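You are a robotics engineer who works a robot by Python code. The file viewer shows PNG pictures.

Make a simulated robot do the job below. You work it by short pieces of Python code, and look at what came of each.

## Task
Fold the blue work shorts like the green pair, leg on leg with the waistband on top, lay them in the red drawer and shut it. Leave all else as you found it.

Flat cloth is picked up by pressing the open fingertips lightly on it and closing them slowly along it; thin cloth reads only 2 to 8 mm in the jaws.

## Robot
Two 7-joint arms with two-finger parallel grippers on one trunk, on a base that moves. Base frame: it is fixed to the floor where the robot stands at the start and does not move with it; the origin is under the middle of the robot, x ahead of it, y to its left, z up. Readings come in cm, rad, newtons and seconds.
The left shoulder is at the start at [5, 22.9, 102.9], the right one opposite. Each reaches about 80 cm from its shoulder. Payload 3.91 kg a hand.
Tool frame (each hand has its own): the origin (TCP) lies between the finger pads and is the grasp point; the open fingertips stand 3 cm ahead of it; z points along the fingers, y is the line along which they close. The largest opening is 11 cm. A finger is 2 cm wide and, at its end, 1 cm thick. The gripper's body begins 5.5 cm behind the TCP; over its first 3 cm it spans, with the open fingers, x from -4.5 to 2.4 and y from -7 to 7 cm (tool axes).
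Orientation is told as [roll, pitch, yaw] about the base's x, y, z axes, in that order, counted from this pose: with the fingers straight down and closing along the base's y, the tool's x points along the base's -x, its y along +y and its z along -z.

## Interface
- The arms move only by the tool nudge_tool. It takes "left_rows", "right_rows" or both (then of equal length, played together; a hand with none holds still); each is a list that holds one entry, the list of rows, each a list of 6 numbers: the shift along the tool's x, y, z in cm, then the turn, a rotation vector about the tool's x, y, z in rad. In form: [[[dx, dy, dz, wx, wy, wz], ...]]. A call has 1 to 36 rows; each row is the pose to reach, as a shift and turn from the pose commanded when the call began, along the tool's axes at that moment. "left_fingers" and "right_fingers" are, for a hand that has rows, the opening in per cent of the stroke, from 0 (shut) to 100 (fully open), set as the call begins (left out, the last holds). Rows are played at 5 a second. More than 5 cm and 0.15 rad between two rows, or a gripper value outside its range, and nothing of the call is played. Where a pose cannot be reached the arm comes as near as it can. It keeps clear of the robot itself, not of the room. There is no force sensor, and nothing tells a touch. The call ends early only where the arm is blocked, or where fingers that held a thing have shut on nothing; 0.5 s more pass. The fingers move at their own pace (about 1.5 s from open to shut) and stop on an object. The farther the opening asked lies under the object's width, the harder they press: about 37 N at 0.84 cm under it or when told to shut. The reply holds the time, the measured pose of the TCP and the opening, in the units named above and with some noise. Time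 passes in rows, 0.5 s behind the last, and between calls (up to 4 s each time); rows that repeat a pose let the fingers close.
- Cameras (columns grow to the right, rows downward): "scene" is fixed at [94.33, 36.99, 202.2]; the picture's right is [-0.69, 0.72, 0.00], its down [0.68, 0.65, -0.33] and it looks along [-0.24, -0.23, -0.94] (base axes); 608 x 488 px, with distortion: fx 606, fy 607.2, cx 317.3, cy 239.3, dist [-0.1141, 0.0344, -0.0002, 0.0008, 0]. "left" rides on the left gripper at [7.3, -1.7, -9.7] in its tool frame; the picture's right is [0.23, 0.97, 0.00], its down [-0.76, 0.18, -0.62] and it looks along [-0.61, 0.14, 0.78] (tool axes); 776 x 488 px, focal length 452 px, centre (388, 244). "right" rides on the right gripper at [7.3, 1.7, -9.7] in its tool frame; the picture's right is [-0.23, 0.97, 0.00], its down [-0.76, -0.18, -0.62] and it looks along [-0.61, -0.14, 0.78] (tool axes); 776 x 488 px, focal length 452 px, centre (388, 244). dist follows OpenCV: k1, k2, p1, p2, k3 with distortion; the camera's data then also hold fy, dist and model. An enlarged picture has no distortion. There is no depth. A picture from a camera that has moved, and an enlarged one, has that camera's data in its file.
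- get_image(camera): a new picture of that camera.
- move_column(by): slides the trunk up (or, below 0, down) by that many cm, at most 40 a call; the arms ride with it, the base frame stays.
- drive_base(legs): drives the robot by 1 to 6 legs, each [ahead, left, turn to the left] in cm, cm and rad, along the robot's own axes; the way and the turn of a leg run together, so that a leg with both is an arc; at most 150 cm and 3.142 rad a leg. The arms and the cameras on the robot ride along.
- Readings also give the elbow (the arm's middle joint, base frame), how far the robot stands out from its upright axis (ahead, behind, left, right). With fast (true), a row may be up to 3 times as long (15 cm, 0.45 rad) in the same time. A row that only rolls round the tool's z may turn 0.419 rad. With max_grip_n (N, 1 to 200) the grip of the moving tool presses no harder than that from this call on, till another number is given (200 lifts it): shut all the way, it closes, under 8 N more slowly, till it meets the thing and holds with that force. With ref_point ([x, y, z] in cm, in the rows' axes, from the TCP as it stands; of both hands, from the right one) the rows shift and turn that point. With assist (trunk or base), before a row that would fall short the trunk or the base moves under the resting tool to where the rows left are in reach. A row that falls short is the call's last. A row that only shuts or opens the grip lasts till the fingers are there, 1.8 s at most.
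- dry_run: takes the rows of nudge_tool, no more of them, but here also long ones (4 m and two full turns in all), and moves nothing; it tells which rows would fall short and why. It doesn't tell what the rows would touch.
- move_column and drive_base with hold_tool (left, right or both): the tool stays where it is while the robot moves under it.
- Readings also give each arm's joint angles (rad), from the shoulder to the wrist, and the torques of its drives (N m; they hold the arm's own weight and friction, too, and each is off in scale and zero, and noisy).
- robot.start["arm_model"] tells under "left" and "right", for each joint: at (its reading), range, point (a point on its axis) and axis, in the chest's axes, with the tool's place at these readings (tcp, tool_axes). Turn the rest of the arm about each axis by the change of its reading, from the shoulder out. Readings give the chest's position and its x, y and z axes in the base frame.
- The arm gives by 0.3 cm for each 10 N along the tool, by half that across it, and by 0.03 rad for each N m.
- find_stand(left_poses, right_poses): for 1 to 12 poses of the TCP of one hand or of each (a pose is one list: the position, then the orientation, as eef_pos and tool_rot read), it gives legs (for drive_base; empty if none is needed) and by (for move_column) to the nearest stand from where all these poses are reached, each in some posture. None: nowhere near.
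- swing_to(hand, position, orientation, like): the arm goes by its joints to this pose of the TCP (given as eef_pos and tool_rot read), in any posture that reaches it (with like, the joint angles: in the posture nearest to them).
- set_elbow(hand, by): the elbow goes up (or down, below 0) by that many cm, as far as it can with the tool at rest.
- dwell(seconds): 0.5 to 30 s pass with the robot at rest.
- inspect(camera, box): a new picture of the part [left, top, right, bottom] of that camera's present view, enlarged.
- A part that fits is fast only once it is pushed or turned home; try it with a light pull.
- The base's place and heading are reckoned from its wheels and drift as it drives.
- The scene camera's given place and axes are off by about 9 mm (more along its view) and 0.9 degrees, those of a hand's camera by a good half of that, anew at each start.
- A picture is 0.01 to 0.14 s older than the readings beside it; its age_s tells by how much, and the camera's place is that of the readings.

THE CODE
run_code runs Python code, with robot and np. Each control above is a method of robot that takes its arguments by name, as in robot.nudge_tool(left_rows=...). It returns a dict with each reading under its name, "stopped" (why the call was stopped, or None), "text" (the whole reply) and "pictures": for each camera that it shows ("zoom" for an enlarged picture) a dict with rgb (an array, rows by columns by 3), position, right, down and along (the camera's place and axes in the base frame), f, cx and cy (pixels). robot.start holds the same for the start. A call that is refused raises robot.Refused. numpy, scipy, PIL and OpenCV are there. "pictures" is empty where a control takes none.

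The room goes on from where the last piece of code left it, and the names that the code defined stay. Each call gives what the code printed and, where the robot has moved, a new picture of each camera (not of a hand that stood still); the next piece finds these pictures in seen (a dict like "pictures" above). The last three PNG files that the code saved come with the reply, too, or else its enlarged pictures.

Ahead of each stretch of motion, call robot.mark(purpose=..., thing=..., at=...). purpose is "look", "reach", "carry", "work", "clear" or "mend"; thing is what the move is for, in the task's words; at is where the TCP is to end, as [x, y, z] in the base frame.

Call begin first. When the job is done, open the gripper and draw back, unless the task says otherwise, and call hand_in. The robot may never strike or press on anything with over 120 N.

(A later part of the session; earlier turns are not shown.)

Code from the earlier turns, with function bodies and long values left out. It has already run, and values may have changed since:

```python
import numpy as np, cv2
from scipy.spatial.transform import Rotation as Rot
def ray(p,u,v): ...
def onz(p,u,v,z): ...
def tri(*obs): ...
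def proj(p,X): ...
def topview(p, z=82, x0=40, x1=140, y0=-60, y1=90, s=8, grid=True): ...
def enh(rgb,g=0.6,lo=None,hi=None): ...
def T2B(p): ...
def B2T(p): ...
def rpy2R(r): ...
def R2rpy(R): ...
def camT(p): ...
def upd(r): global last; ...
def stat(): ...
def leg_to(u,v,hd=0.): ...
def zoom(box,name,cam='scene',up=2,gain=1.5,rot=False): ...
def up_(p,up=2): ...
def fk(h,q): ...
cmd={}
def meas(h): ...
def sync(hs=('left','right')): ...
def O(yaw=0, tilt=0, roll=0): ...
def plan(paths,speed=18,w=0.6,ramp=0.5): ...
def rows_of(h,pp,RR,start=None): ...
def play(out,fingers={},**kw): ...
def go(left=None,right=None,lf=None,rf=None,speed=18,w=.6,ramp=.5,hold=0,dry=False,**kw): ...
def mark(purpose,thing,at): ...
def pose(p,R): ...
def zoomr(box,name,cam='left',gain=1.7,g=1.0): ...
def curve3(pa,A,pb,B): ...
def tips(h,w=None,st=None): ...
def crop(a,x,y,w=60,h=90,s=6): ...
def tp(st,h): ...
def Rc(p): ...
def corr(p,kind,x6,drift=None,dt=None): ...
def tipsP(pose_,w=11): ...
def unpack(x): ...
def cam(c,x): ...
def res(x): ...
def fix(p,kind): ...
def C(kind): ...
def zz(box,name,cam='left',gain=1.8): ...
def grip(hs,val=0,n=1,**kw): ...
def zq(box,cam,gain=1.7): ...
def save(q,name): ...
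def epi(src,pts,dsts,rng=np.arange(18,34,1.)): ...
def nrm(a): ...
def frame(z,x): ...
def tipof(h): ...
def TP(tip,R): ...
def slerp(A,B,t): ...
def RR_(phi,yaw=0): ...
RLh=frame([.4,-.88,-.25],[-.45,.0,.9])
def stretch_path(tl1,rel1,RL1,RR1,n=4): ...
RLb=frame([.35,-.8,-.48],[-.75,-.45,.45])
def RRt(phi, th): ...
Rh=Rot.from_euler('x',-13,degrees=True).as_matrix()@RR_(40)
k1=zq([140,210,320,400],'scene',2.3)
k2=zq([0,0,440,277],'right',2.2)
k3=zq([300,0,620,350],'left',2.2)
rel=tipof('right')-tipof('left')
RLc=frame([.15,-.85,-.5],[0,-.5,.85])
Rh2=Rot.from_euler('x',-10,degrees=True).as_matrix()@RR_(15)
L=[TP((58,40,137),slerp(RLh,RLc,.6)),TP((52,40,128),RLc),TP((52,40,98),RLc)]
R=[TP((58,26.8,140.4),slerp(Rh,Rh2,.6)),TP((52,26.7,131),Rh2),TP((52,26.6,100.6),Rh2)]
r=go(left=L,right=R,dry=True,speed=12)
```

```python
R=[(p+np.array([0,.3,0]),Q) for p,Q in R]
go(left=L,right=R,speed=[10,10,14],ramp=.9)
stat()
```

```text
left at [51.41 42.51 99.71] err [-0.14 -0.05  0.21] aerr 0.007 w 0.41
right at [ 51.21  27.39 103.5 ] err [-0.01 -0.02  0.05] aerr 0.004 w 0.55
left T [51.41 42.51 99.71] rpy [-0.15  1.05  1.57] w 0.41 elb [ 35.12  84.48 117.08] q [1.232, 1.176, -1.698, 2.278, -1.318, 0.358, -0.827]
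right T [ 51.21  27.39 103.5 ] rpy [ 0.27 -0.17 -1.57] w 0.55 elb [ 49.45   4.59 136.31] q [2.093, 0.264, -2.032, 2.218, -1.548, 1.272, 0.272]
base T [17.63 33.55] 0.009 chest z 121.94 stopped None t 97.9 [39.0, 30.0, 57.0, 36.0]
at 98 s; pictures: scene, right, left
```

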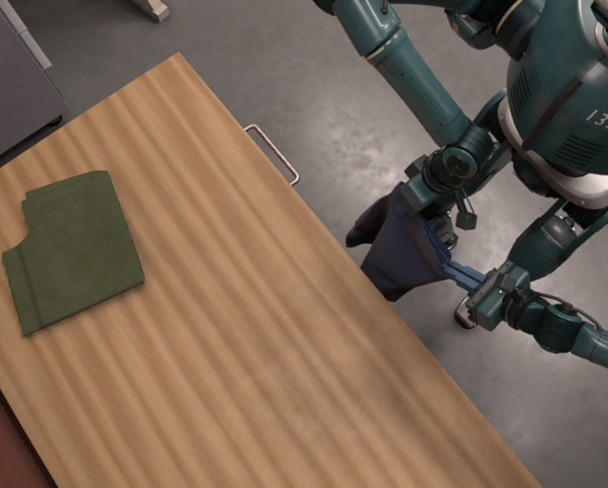

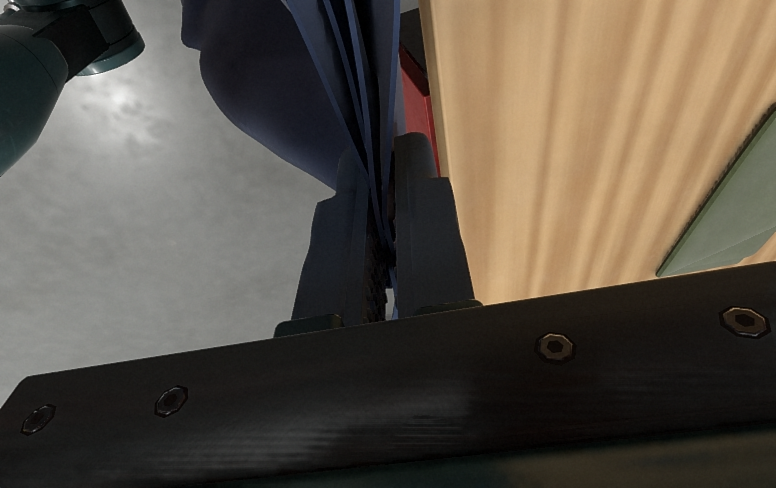

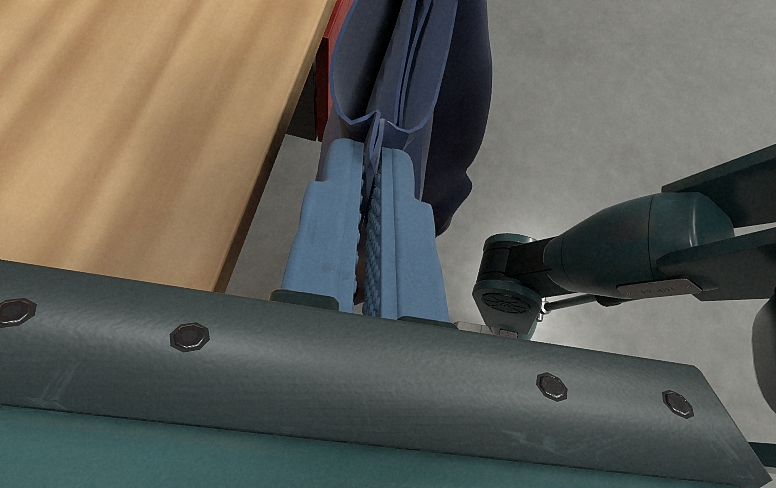

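```python
k1=zq([335,170,475,310],'scene',2.8);save(k1,'z1.png')
k3=zq([280,0,560,260],'left',2.4);save(k3,'z3.png')
```

```text
at 100 s; pictures: z1.png, z3.png
```

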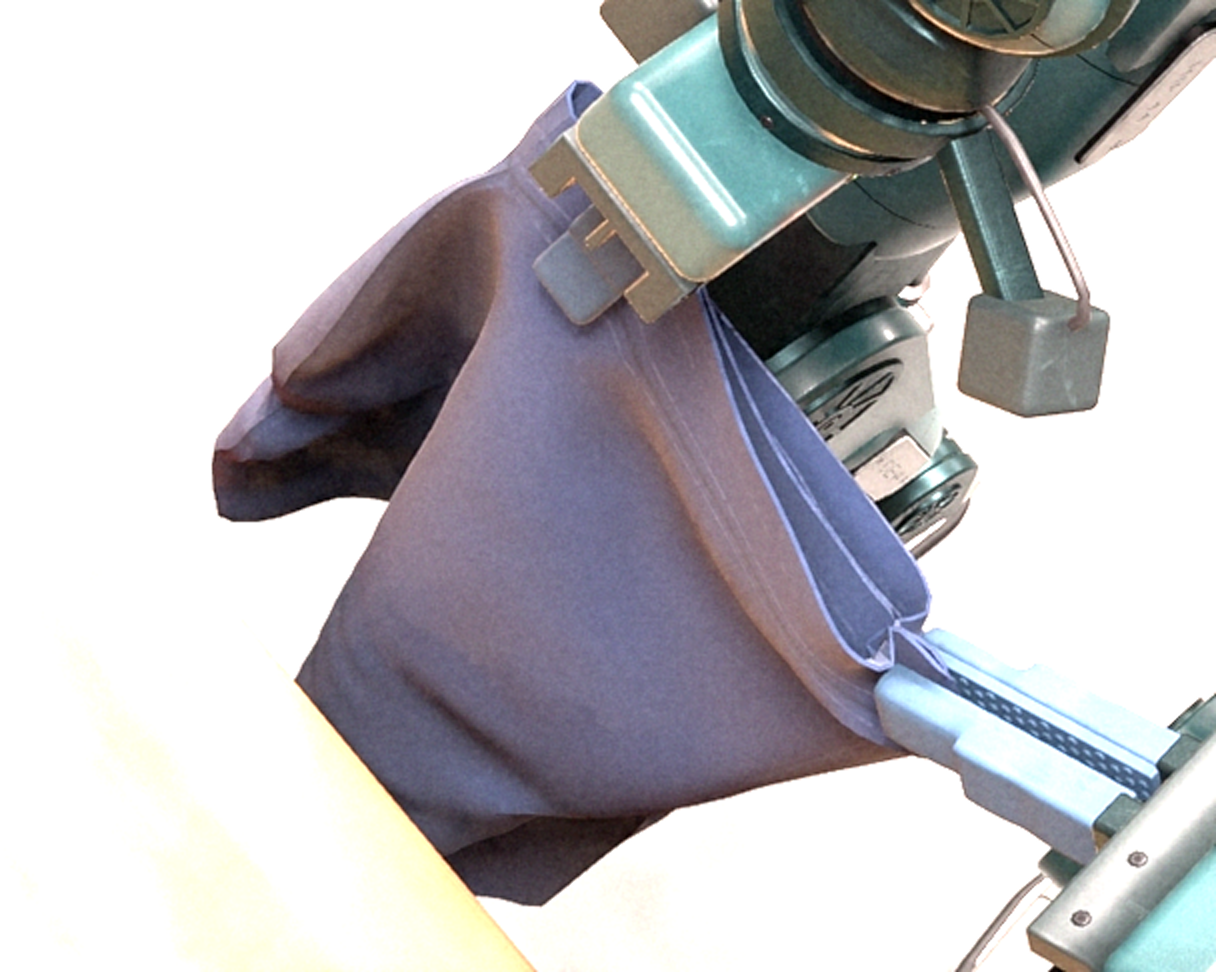

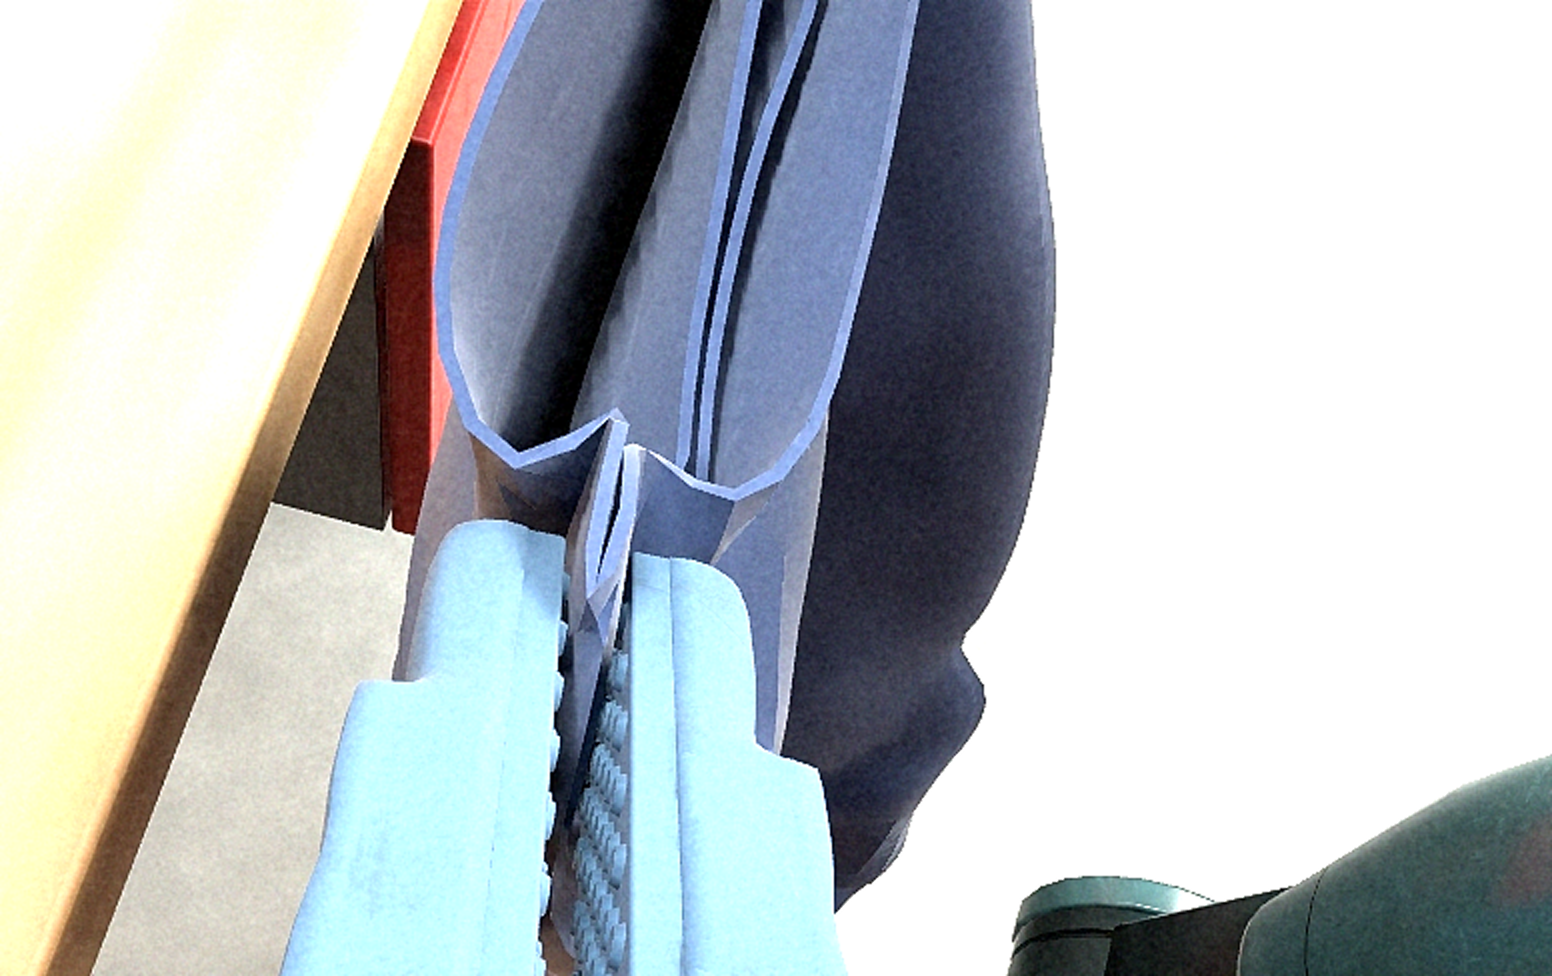

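```python
RLd=frame([.12,-.96,-.22],[.1,-.2,.95]);RLe=frame([.3,-.92,-.24],[.25,-.15,.95])
L=[TP((55,40,91),RLd),TP((62,40,88.5),RLd),TP((74,40,88),RLe)]
R=[TP((55.3,26.7,92.8),RR_(5)),TP((63,26.6,89),RR_(0)),TP((75.5,26.6,87.5),RR_(5))]
r=go(left=L,right=R,dry=True,speed=8)
if 'every row' in r['text']:
    mark('work','blue work shorts (smooth over the table edge)',L[-1][0])
    go(left=L,right=R,speed=8,ramp=.7)
stat()
```

```text
dry 22 every row is in reach
left at [72.98 42.81 88.88] err [-0.11  0.04  0.16] aerr 0.003 w 0.41
right at [75.17 26.6  90.63] err [-0.07  0.    0.14] aerr 0.003 w 0.55
left T [72.98 42.81 88.88] rpy [0.65 1.26 2.56] w 0.41 elb [ 42.16  72.87 104.2 ] q [0.82, 0.611, -1.218, 1.162, -0.508, 0.705, -1.606]
right T [75.17 26.6  90.63] rpy [ 0.09  0.   -1.57] w 0.55 elb [ 53.52   7.29 120.89] q [1.573, 0.176, -2.04, 1.058, -1.393, 1.108, -0.709]
base T [17.63 33.55] 0.009 chest z 121.77 stopped None t 104.7 [63.0, 30.0, 46.0, 34.0]
at 105 s; pictures: scene, right, left
```

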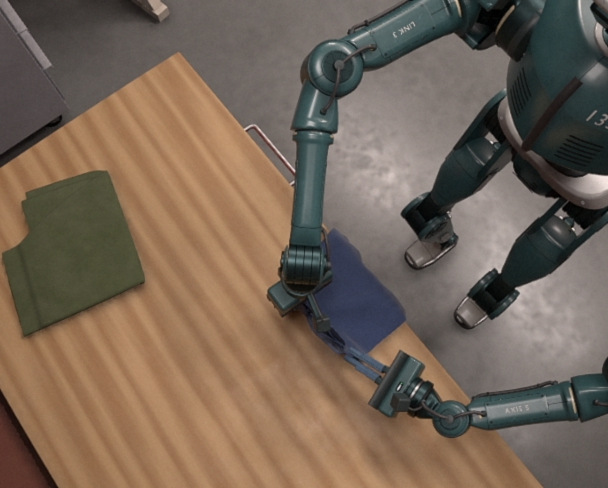

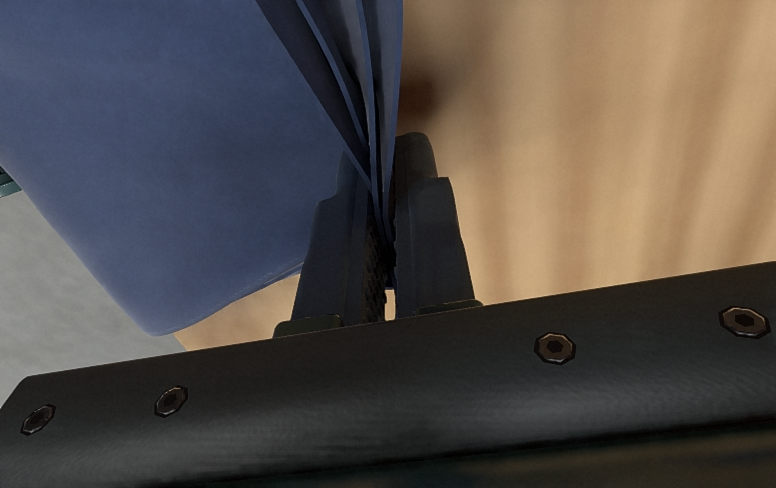

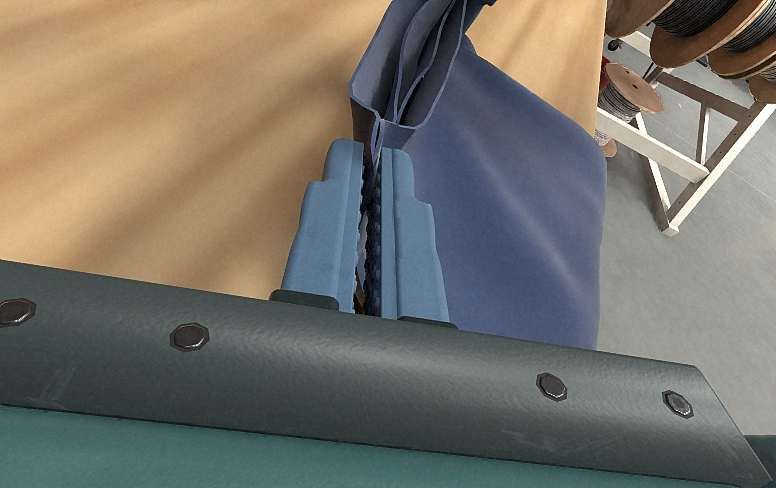

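```python
mark('work','blue work shorts (smooth over the table edge)',(95,42.8,88.8))
upd(robot.drive_base(legs=[[21.5,0,0]]));sync();stat()
k1=zq([185,215,415,425],'scene',1.9);save(k1,'z1.png')
```

```text
left T [94.61 42.68 88.83] rpy [0.65 1.26 2.56] w 0.41 elb [ 63.78  72.82 104.22] q [0.82, 0.609, -1.218, 1.161, -0.508, 0.705, -1.606]
right T [96.82 26.54 90.57] rpy [ 0.09  0.   -1.57] w 0.55 elb [ 75.05   7.17 120.93] q [1.573, 0.176, -2.042, 1.058, -1.396, 1.105, -0.705]
base T [38.93 33.78] 0.008 chest z 121.74 stopped None t 107.4 [63.0, 30.0, 46.0, 34.0]
at 107 s; pictures: scene, right, left, z1.png
```

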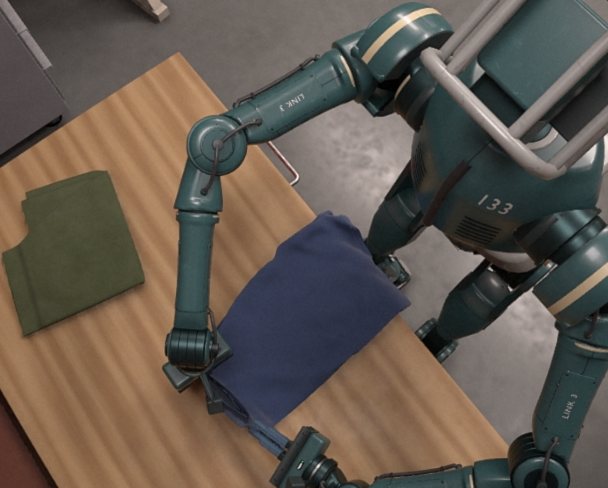

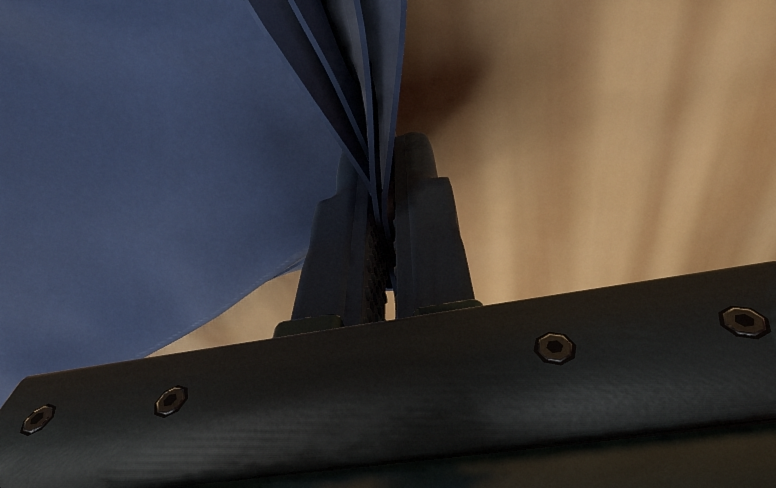

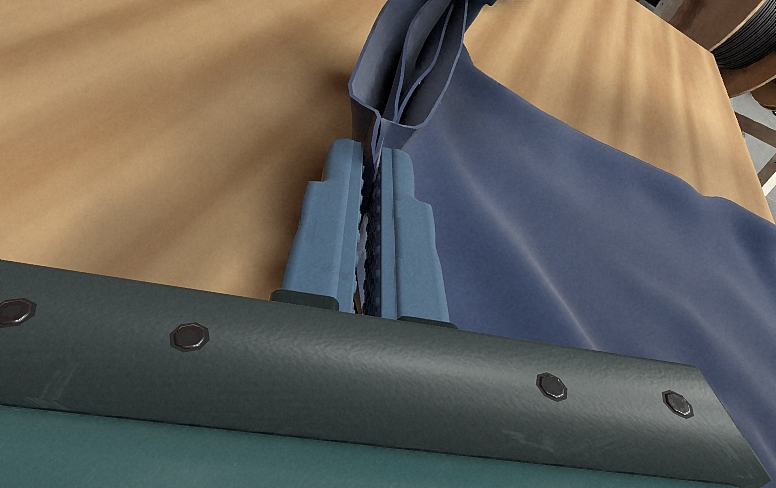

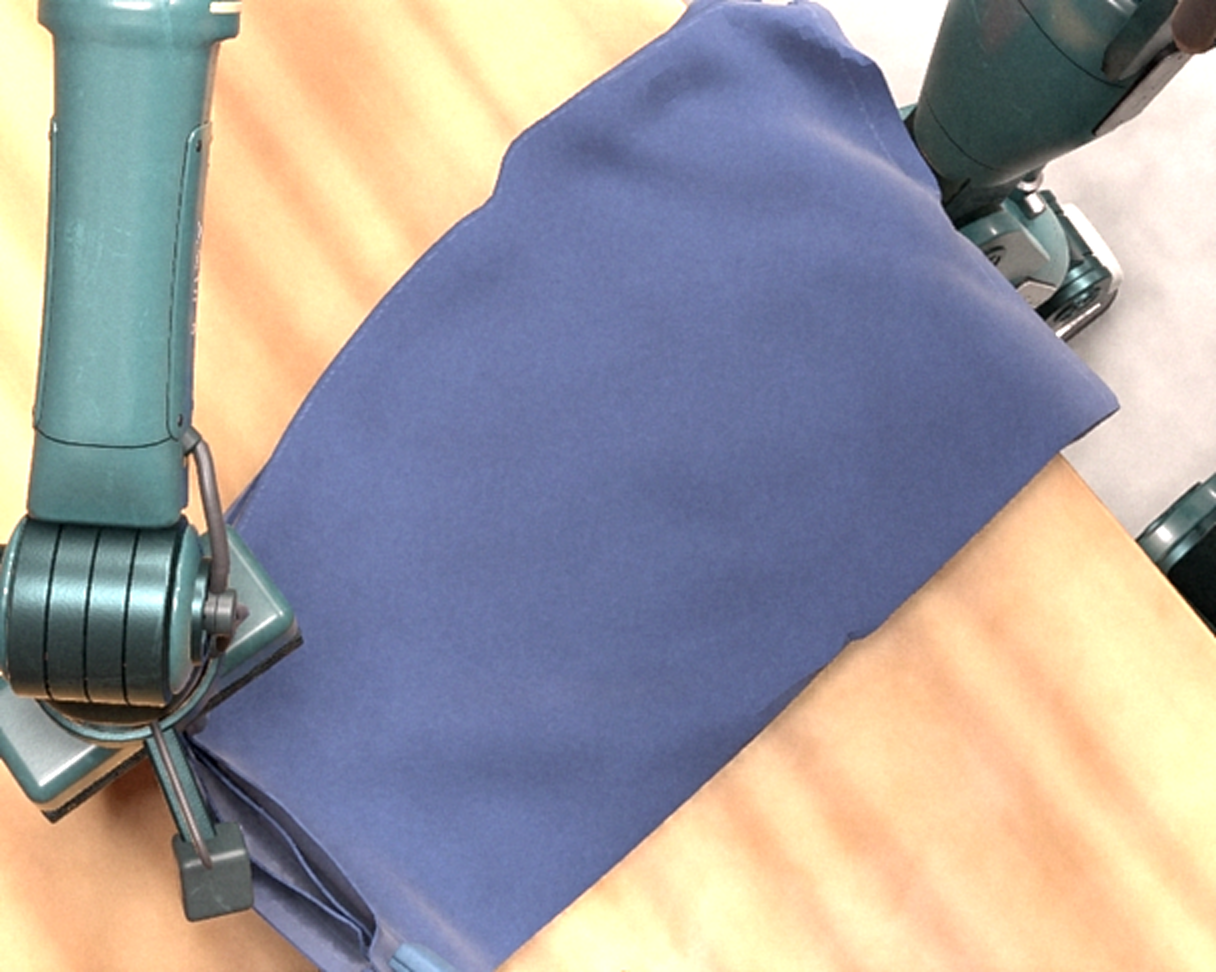

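```python
t=topview(C('scene'),z=82.5,x0=48,x1=108,y0=0,y1=58,s=16);save(np.clip(t*1.6,0,255).astype(np.uint8),'z2.png')
k1=zq([270,200,425,335],'scene',2.1);save(k1,'z1.png')
k3=zq([400,0,776,330],'left',2.0);save(k3,'z3.png')
```

```text
at 107 s; pictures: z2.png, z1.png, z3.png
```

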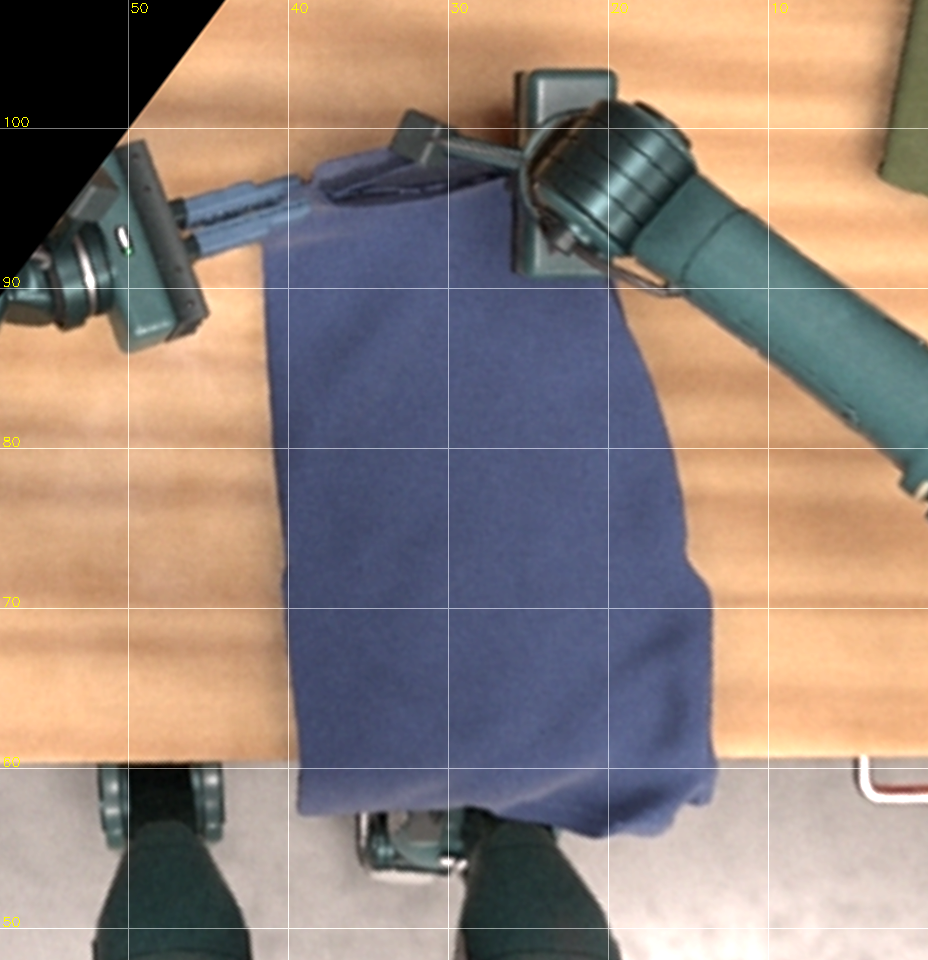

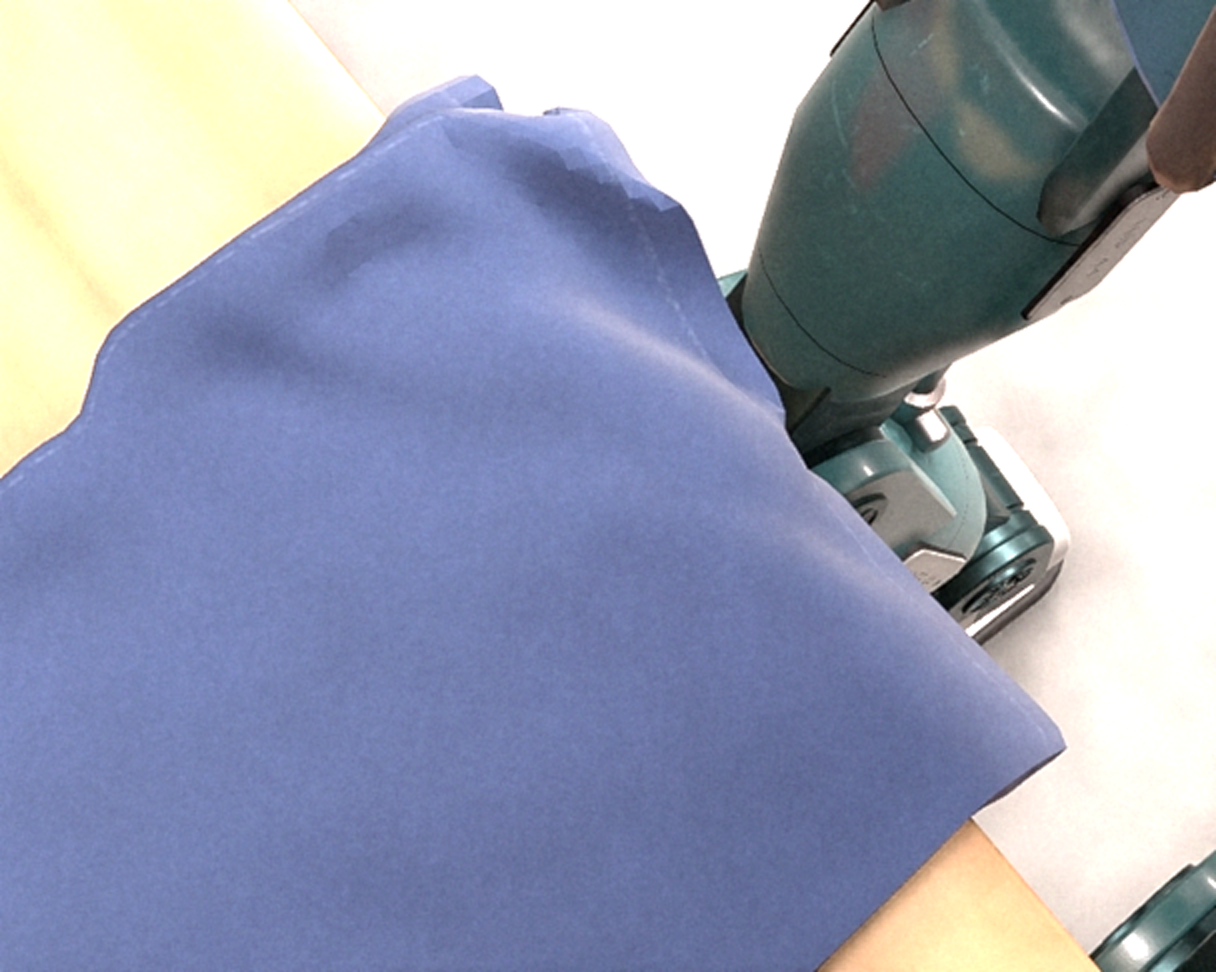

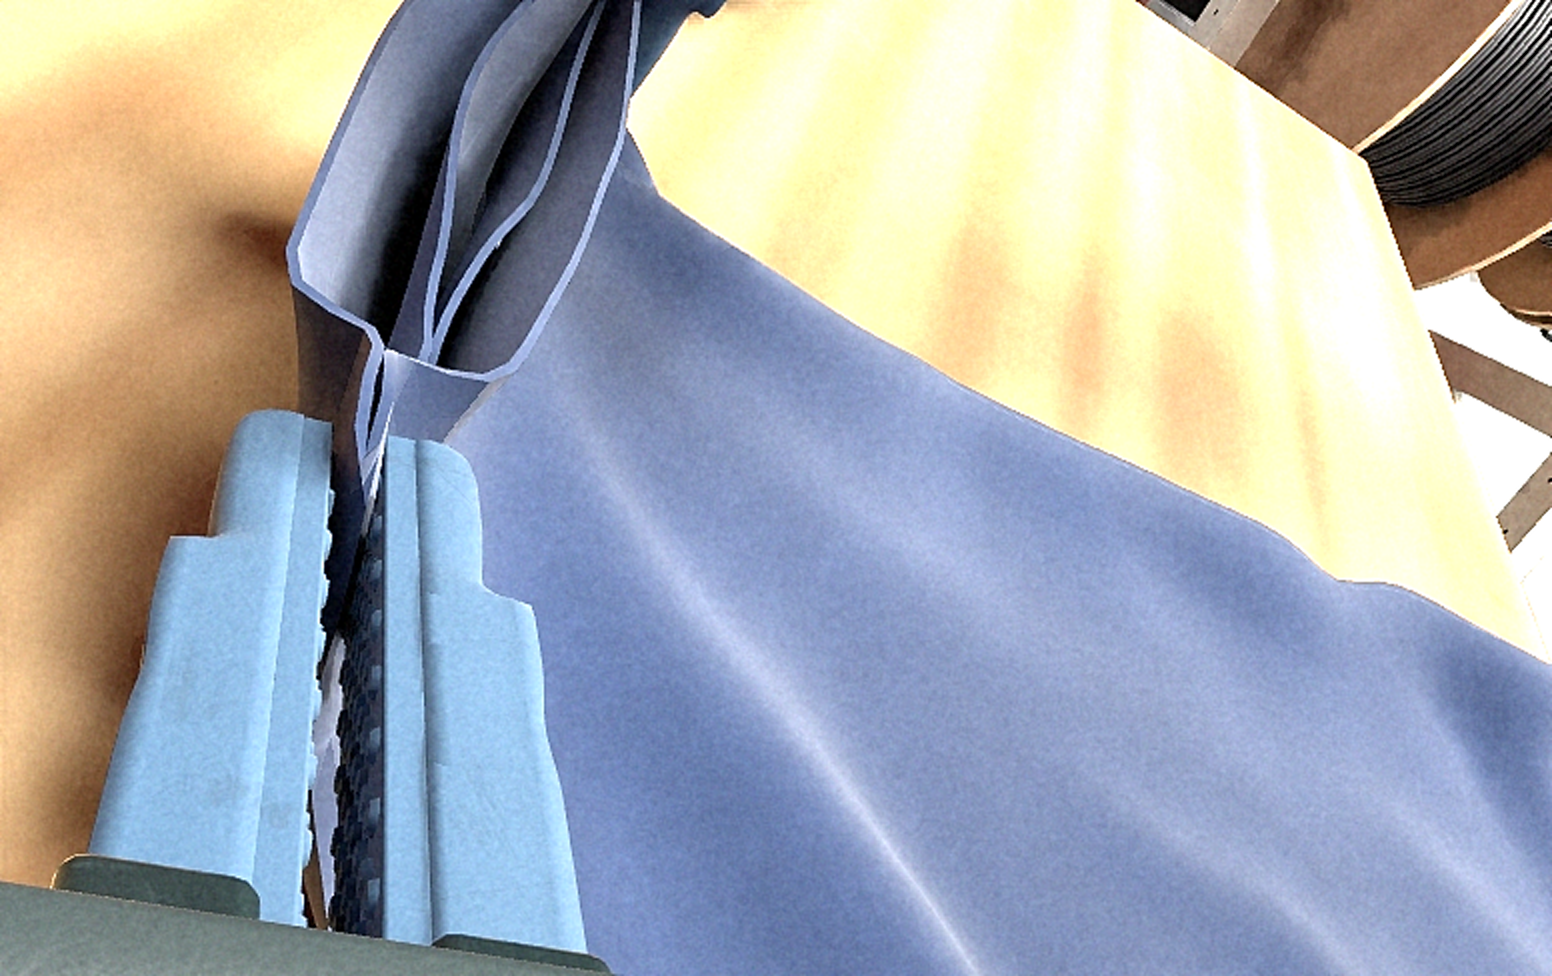

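```python
tl,tr=tipof('left'),tipof('right');print(tl,tr)
RLg=frame([.45,-.85,-.27],[.3,-.15,.95])
L=[TP(tl+[8,0,-.3],RLg)];R=[TP(tr+[8,.1,-.3],RR_(24))]
r=go(left=L,right=R,dry=True,speed=8)
if 'every row' in r['text']:
    mark('work','blue work shorts (lay flat)',L[-1][0])
    go(left=L,right=R,speed=8,ramp=.6)
    r=robot.get_image(camera='scene');c=fix(camT(r['pictures']['scene']),'scene')
    t=topview(c,z=82.5,x0=52,x1=112,y0=0,y1=58,s=16);save(np.clip(t*1.6,0,255).astype(np.uint8),'z2.png')
    k1=zq([240,220,400,360],'scene',2.1);save(k1,'z1.png')
```

```text
[95.51 39.91 88.1 ] [97.08 26.54 87.58]
dry 8 every row is in reach
left at [102.16  42.46  88.66] err [0.   0.   0.05] aerr 0.007 w 0.41
right at [103.81  26.71  90.09] err [-0.05  0.06  0.07] aerr 0.002 w 0.55
at 110 s; pictures: scene, right, left, z2.png, z1.png
```

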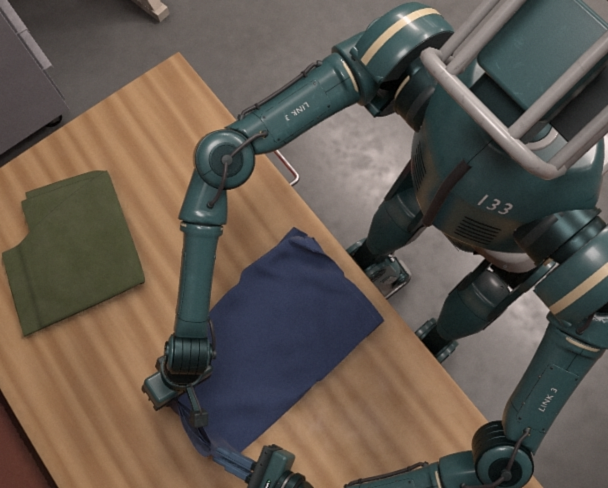

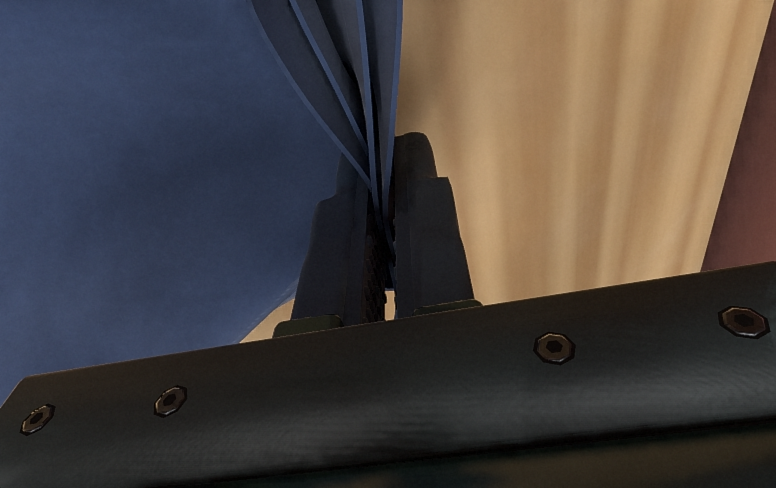

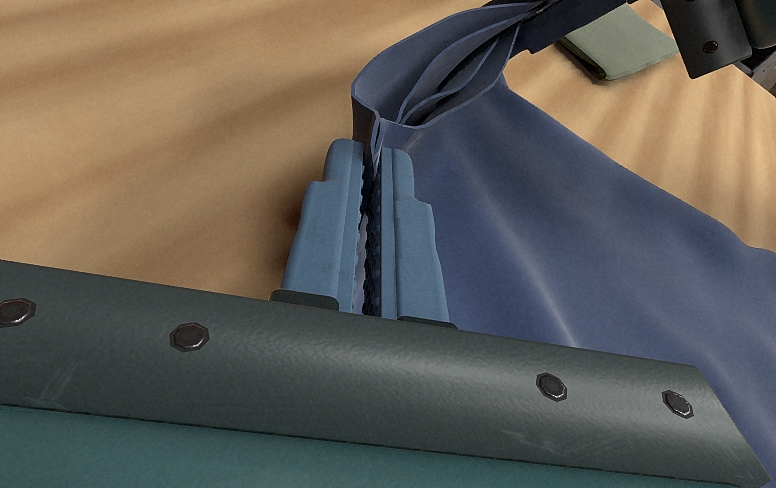

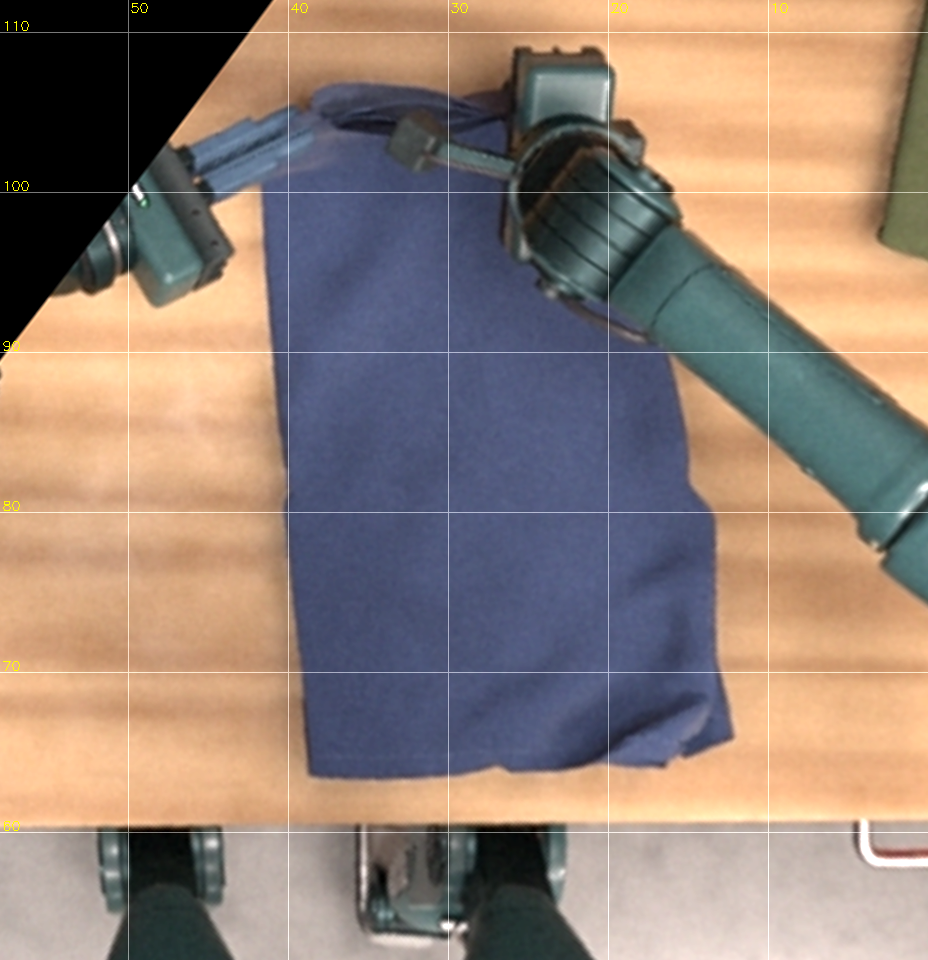

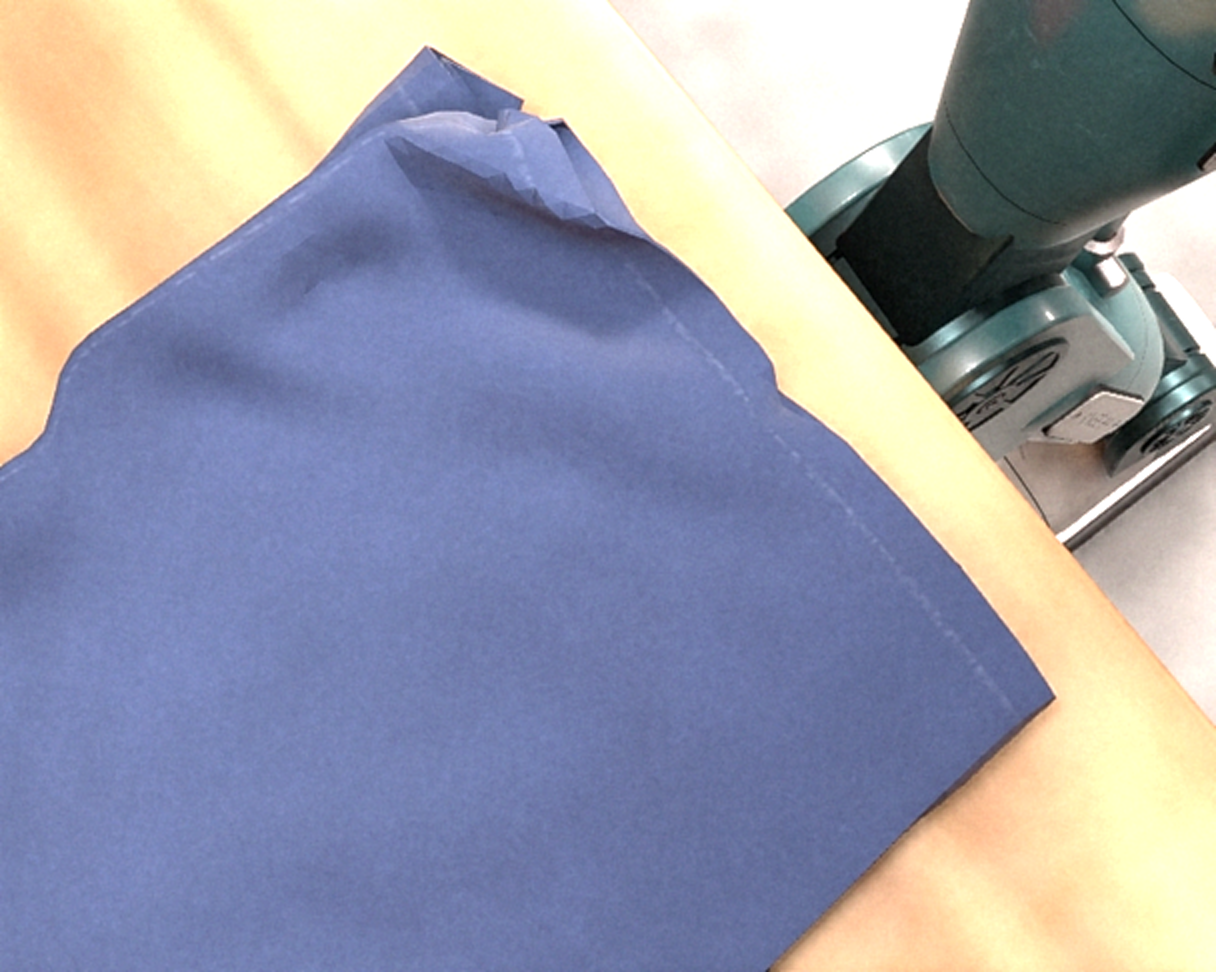

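```python
RLm=frame([.3,-.9,-.3],[-.1,-.3,.9]);RLn=frame([.25,-.88,-.4],[-.35,-.4,.85])
L=[TP((99,39.8,93.5),RLg),TP((90,39.2,98.5),RLm),TP((81,38.7,99.5),RLn)]
R=[TP((100.3,26.5,93.7),RR_(24)),TP((91,25.9,99),RR_(22)),TP((82,25.4,100.2),RR_(22))]
r=go(left=L,right=R,dry=True,speed=9)
if 'every row' in r['text']:
    mark('work','blue work shorts (fold waistband over)',(57,39,87))
    go(left=L,right=R,speed=10,ramp=.6)
    keep={h:cmd[h] for h in cmd}
    upd(robot.drive_base(legs=[leg_to(25,39.5)],hold_tool='both'));stat()
    for h in cmd: print(h,meas(h)[0]-keep[h][0])
    sync()
```

```text
dry 18 every row is in reach
left at [ 80.24  41.27 100.72] err [-0.01 -0.08  0.02] aerr 0.005 w 0.41
right at [ 80.84  25.42 103.09] err [-0.03  0.02  0.11] aerr 0.003 w 0.55
left T [ 80.24  41.53 100.75] rpy [-0.8   0.97  0.95] w 0.41 elb [ 54.36  79.28 112.71] q [1.204, 0.635, -1.456, 1.482, -0.909, 0.511, -1.527]
right T [ 80.82  25.63 103.01] rpy [ 0.38  0.   -1.57] w 0.55 elb [ 56.39   3.37 131.08] q [1.944, 0.499, -2.133, 1.632, -1.621, 1.005, -0.419]
base T [24.93 40.11] 0.001 chest z 121.82 stopped None t 117.4 [60.0, 30.0, 46.0, 43.0]
left [-0.01  0.19  0.05]
right [-0.05  0.23  0.03]
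at 118 s; pictures: scene, right, left
```

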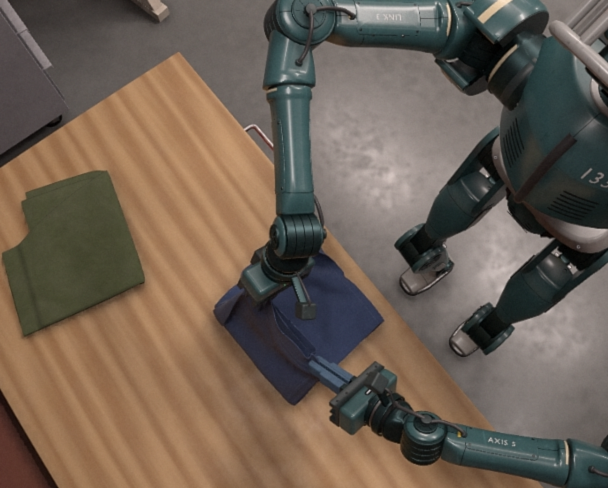

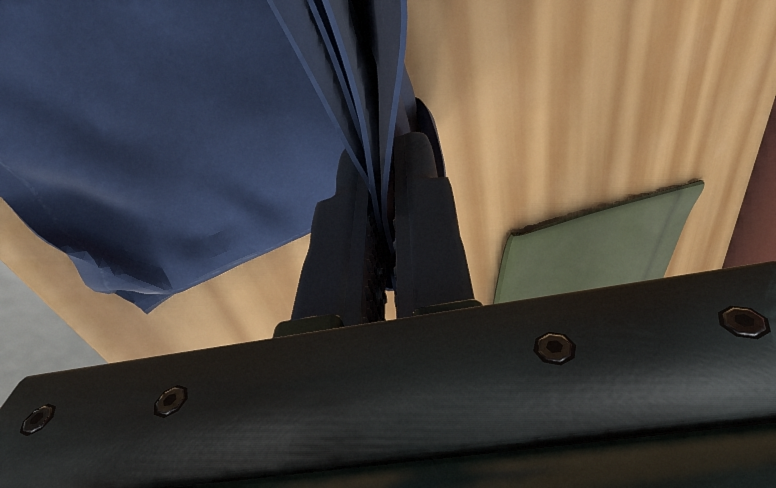

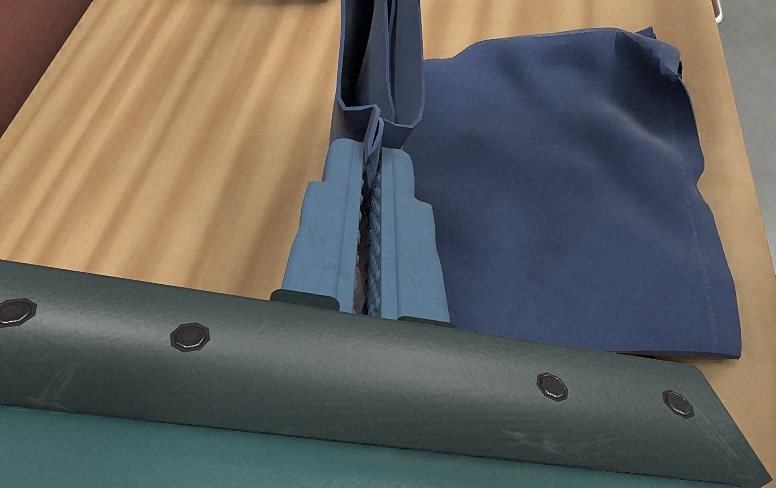

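```python
k3=zq([560,230,776,385],'left',2.2);save(k3,'z3.png')
k1=zq([200,235,400,415],'scene',2.0);save(k1,'z1.png')
k2=zq([0,170,240,330],'right',2.2);save(k2,'z2.png')
print(onz(C('left'),741,357,82.6),onz(C('scene'),383.5,320.5,82.6),onz(C('right'),147,314,82))
```

```text
[63.52 38.6  82.6 ] [63.6  38.71 82.6 ] [65.23 11.57 82.  ]
at 118 s; pictures: z3.png, z1.png, z2.png
```

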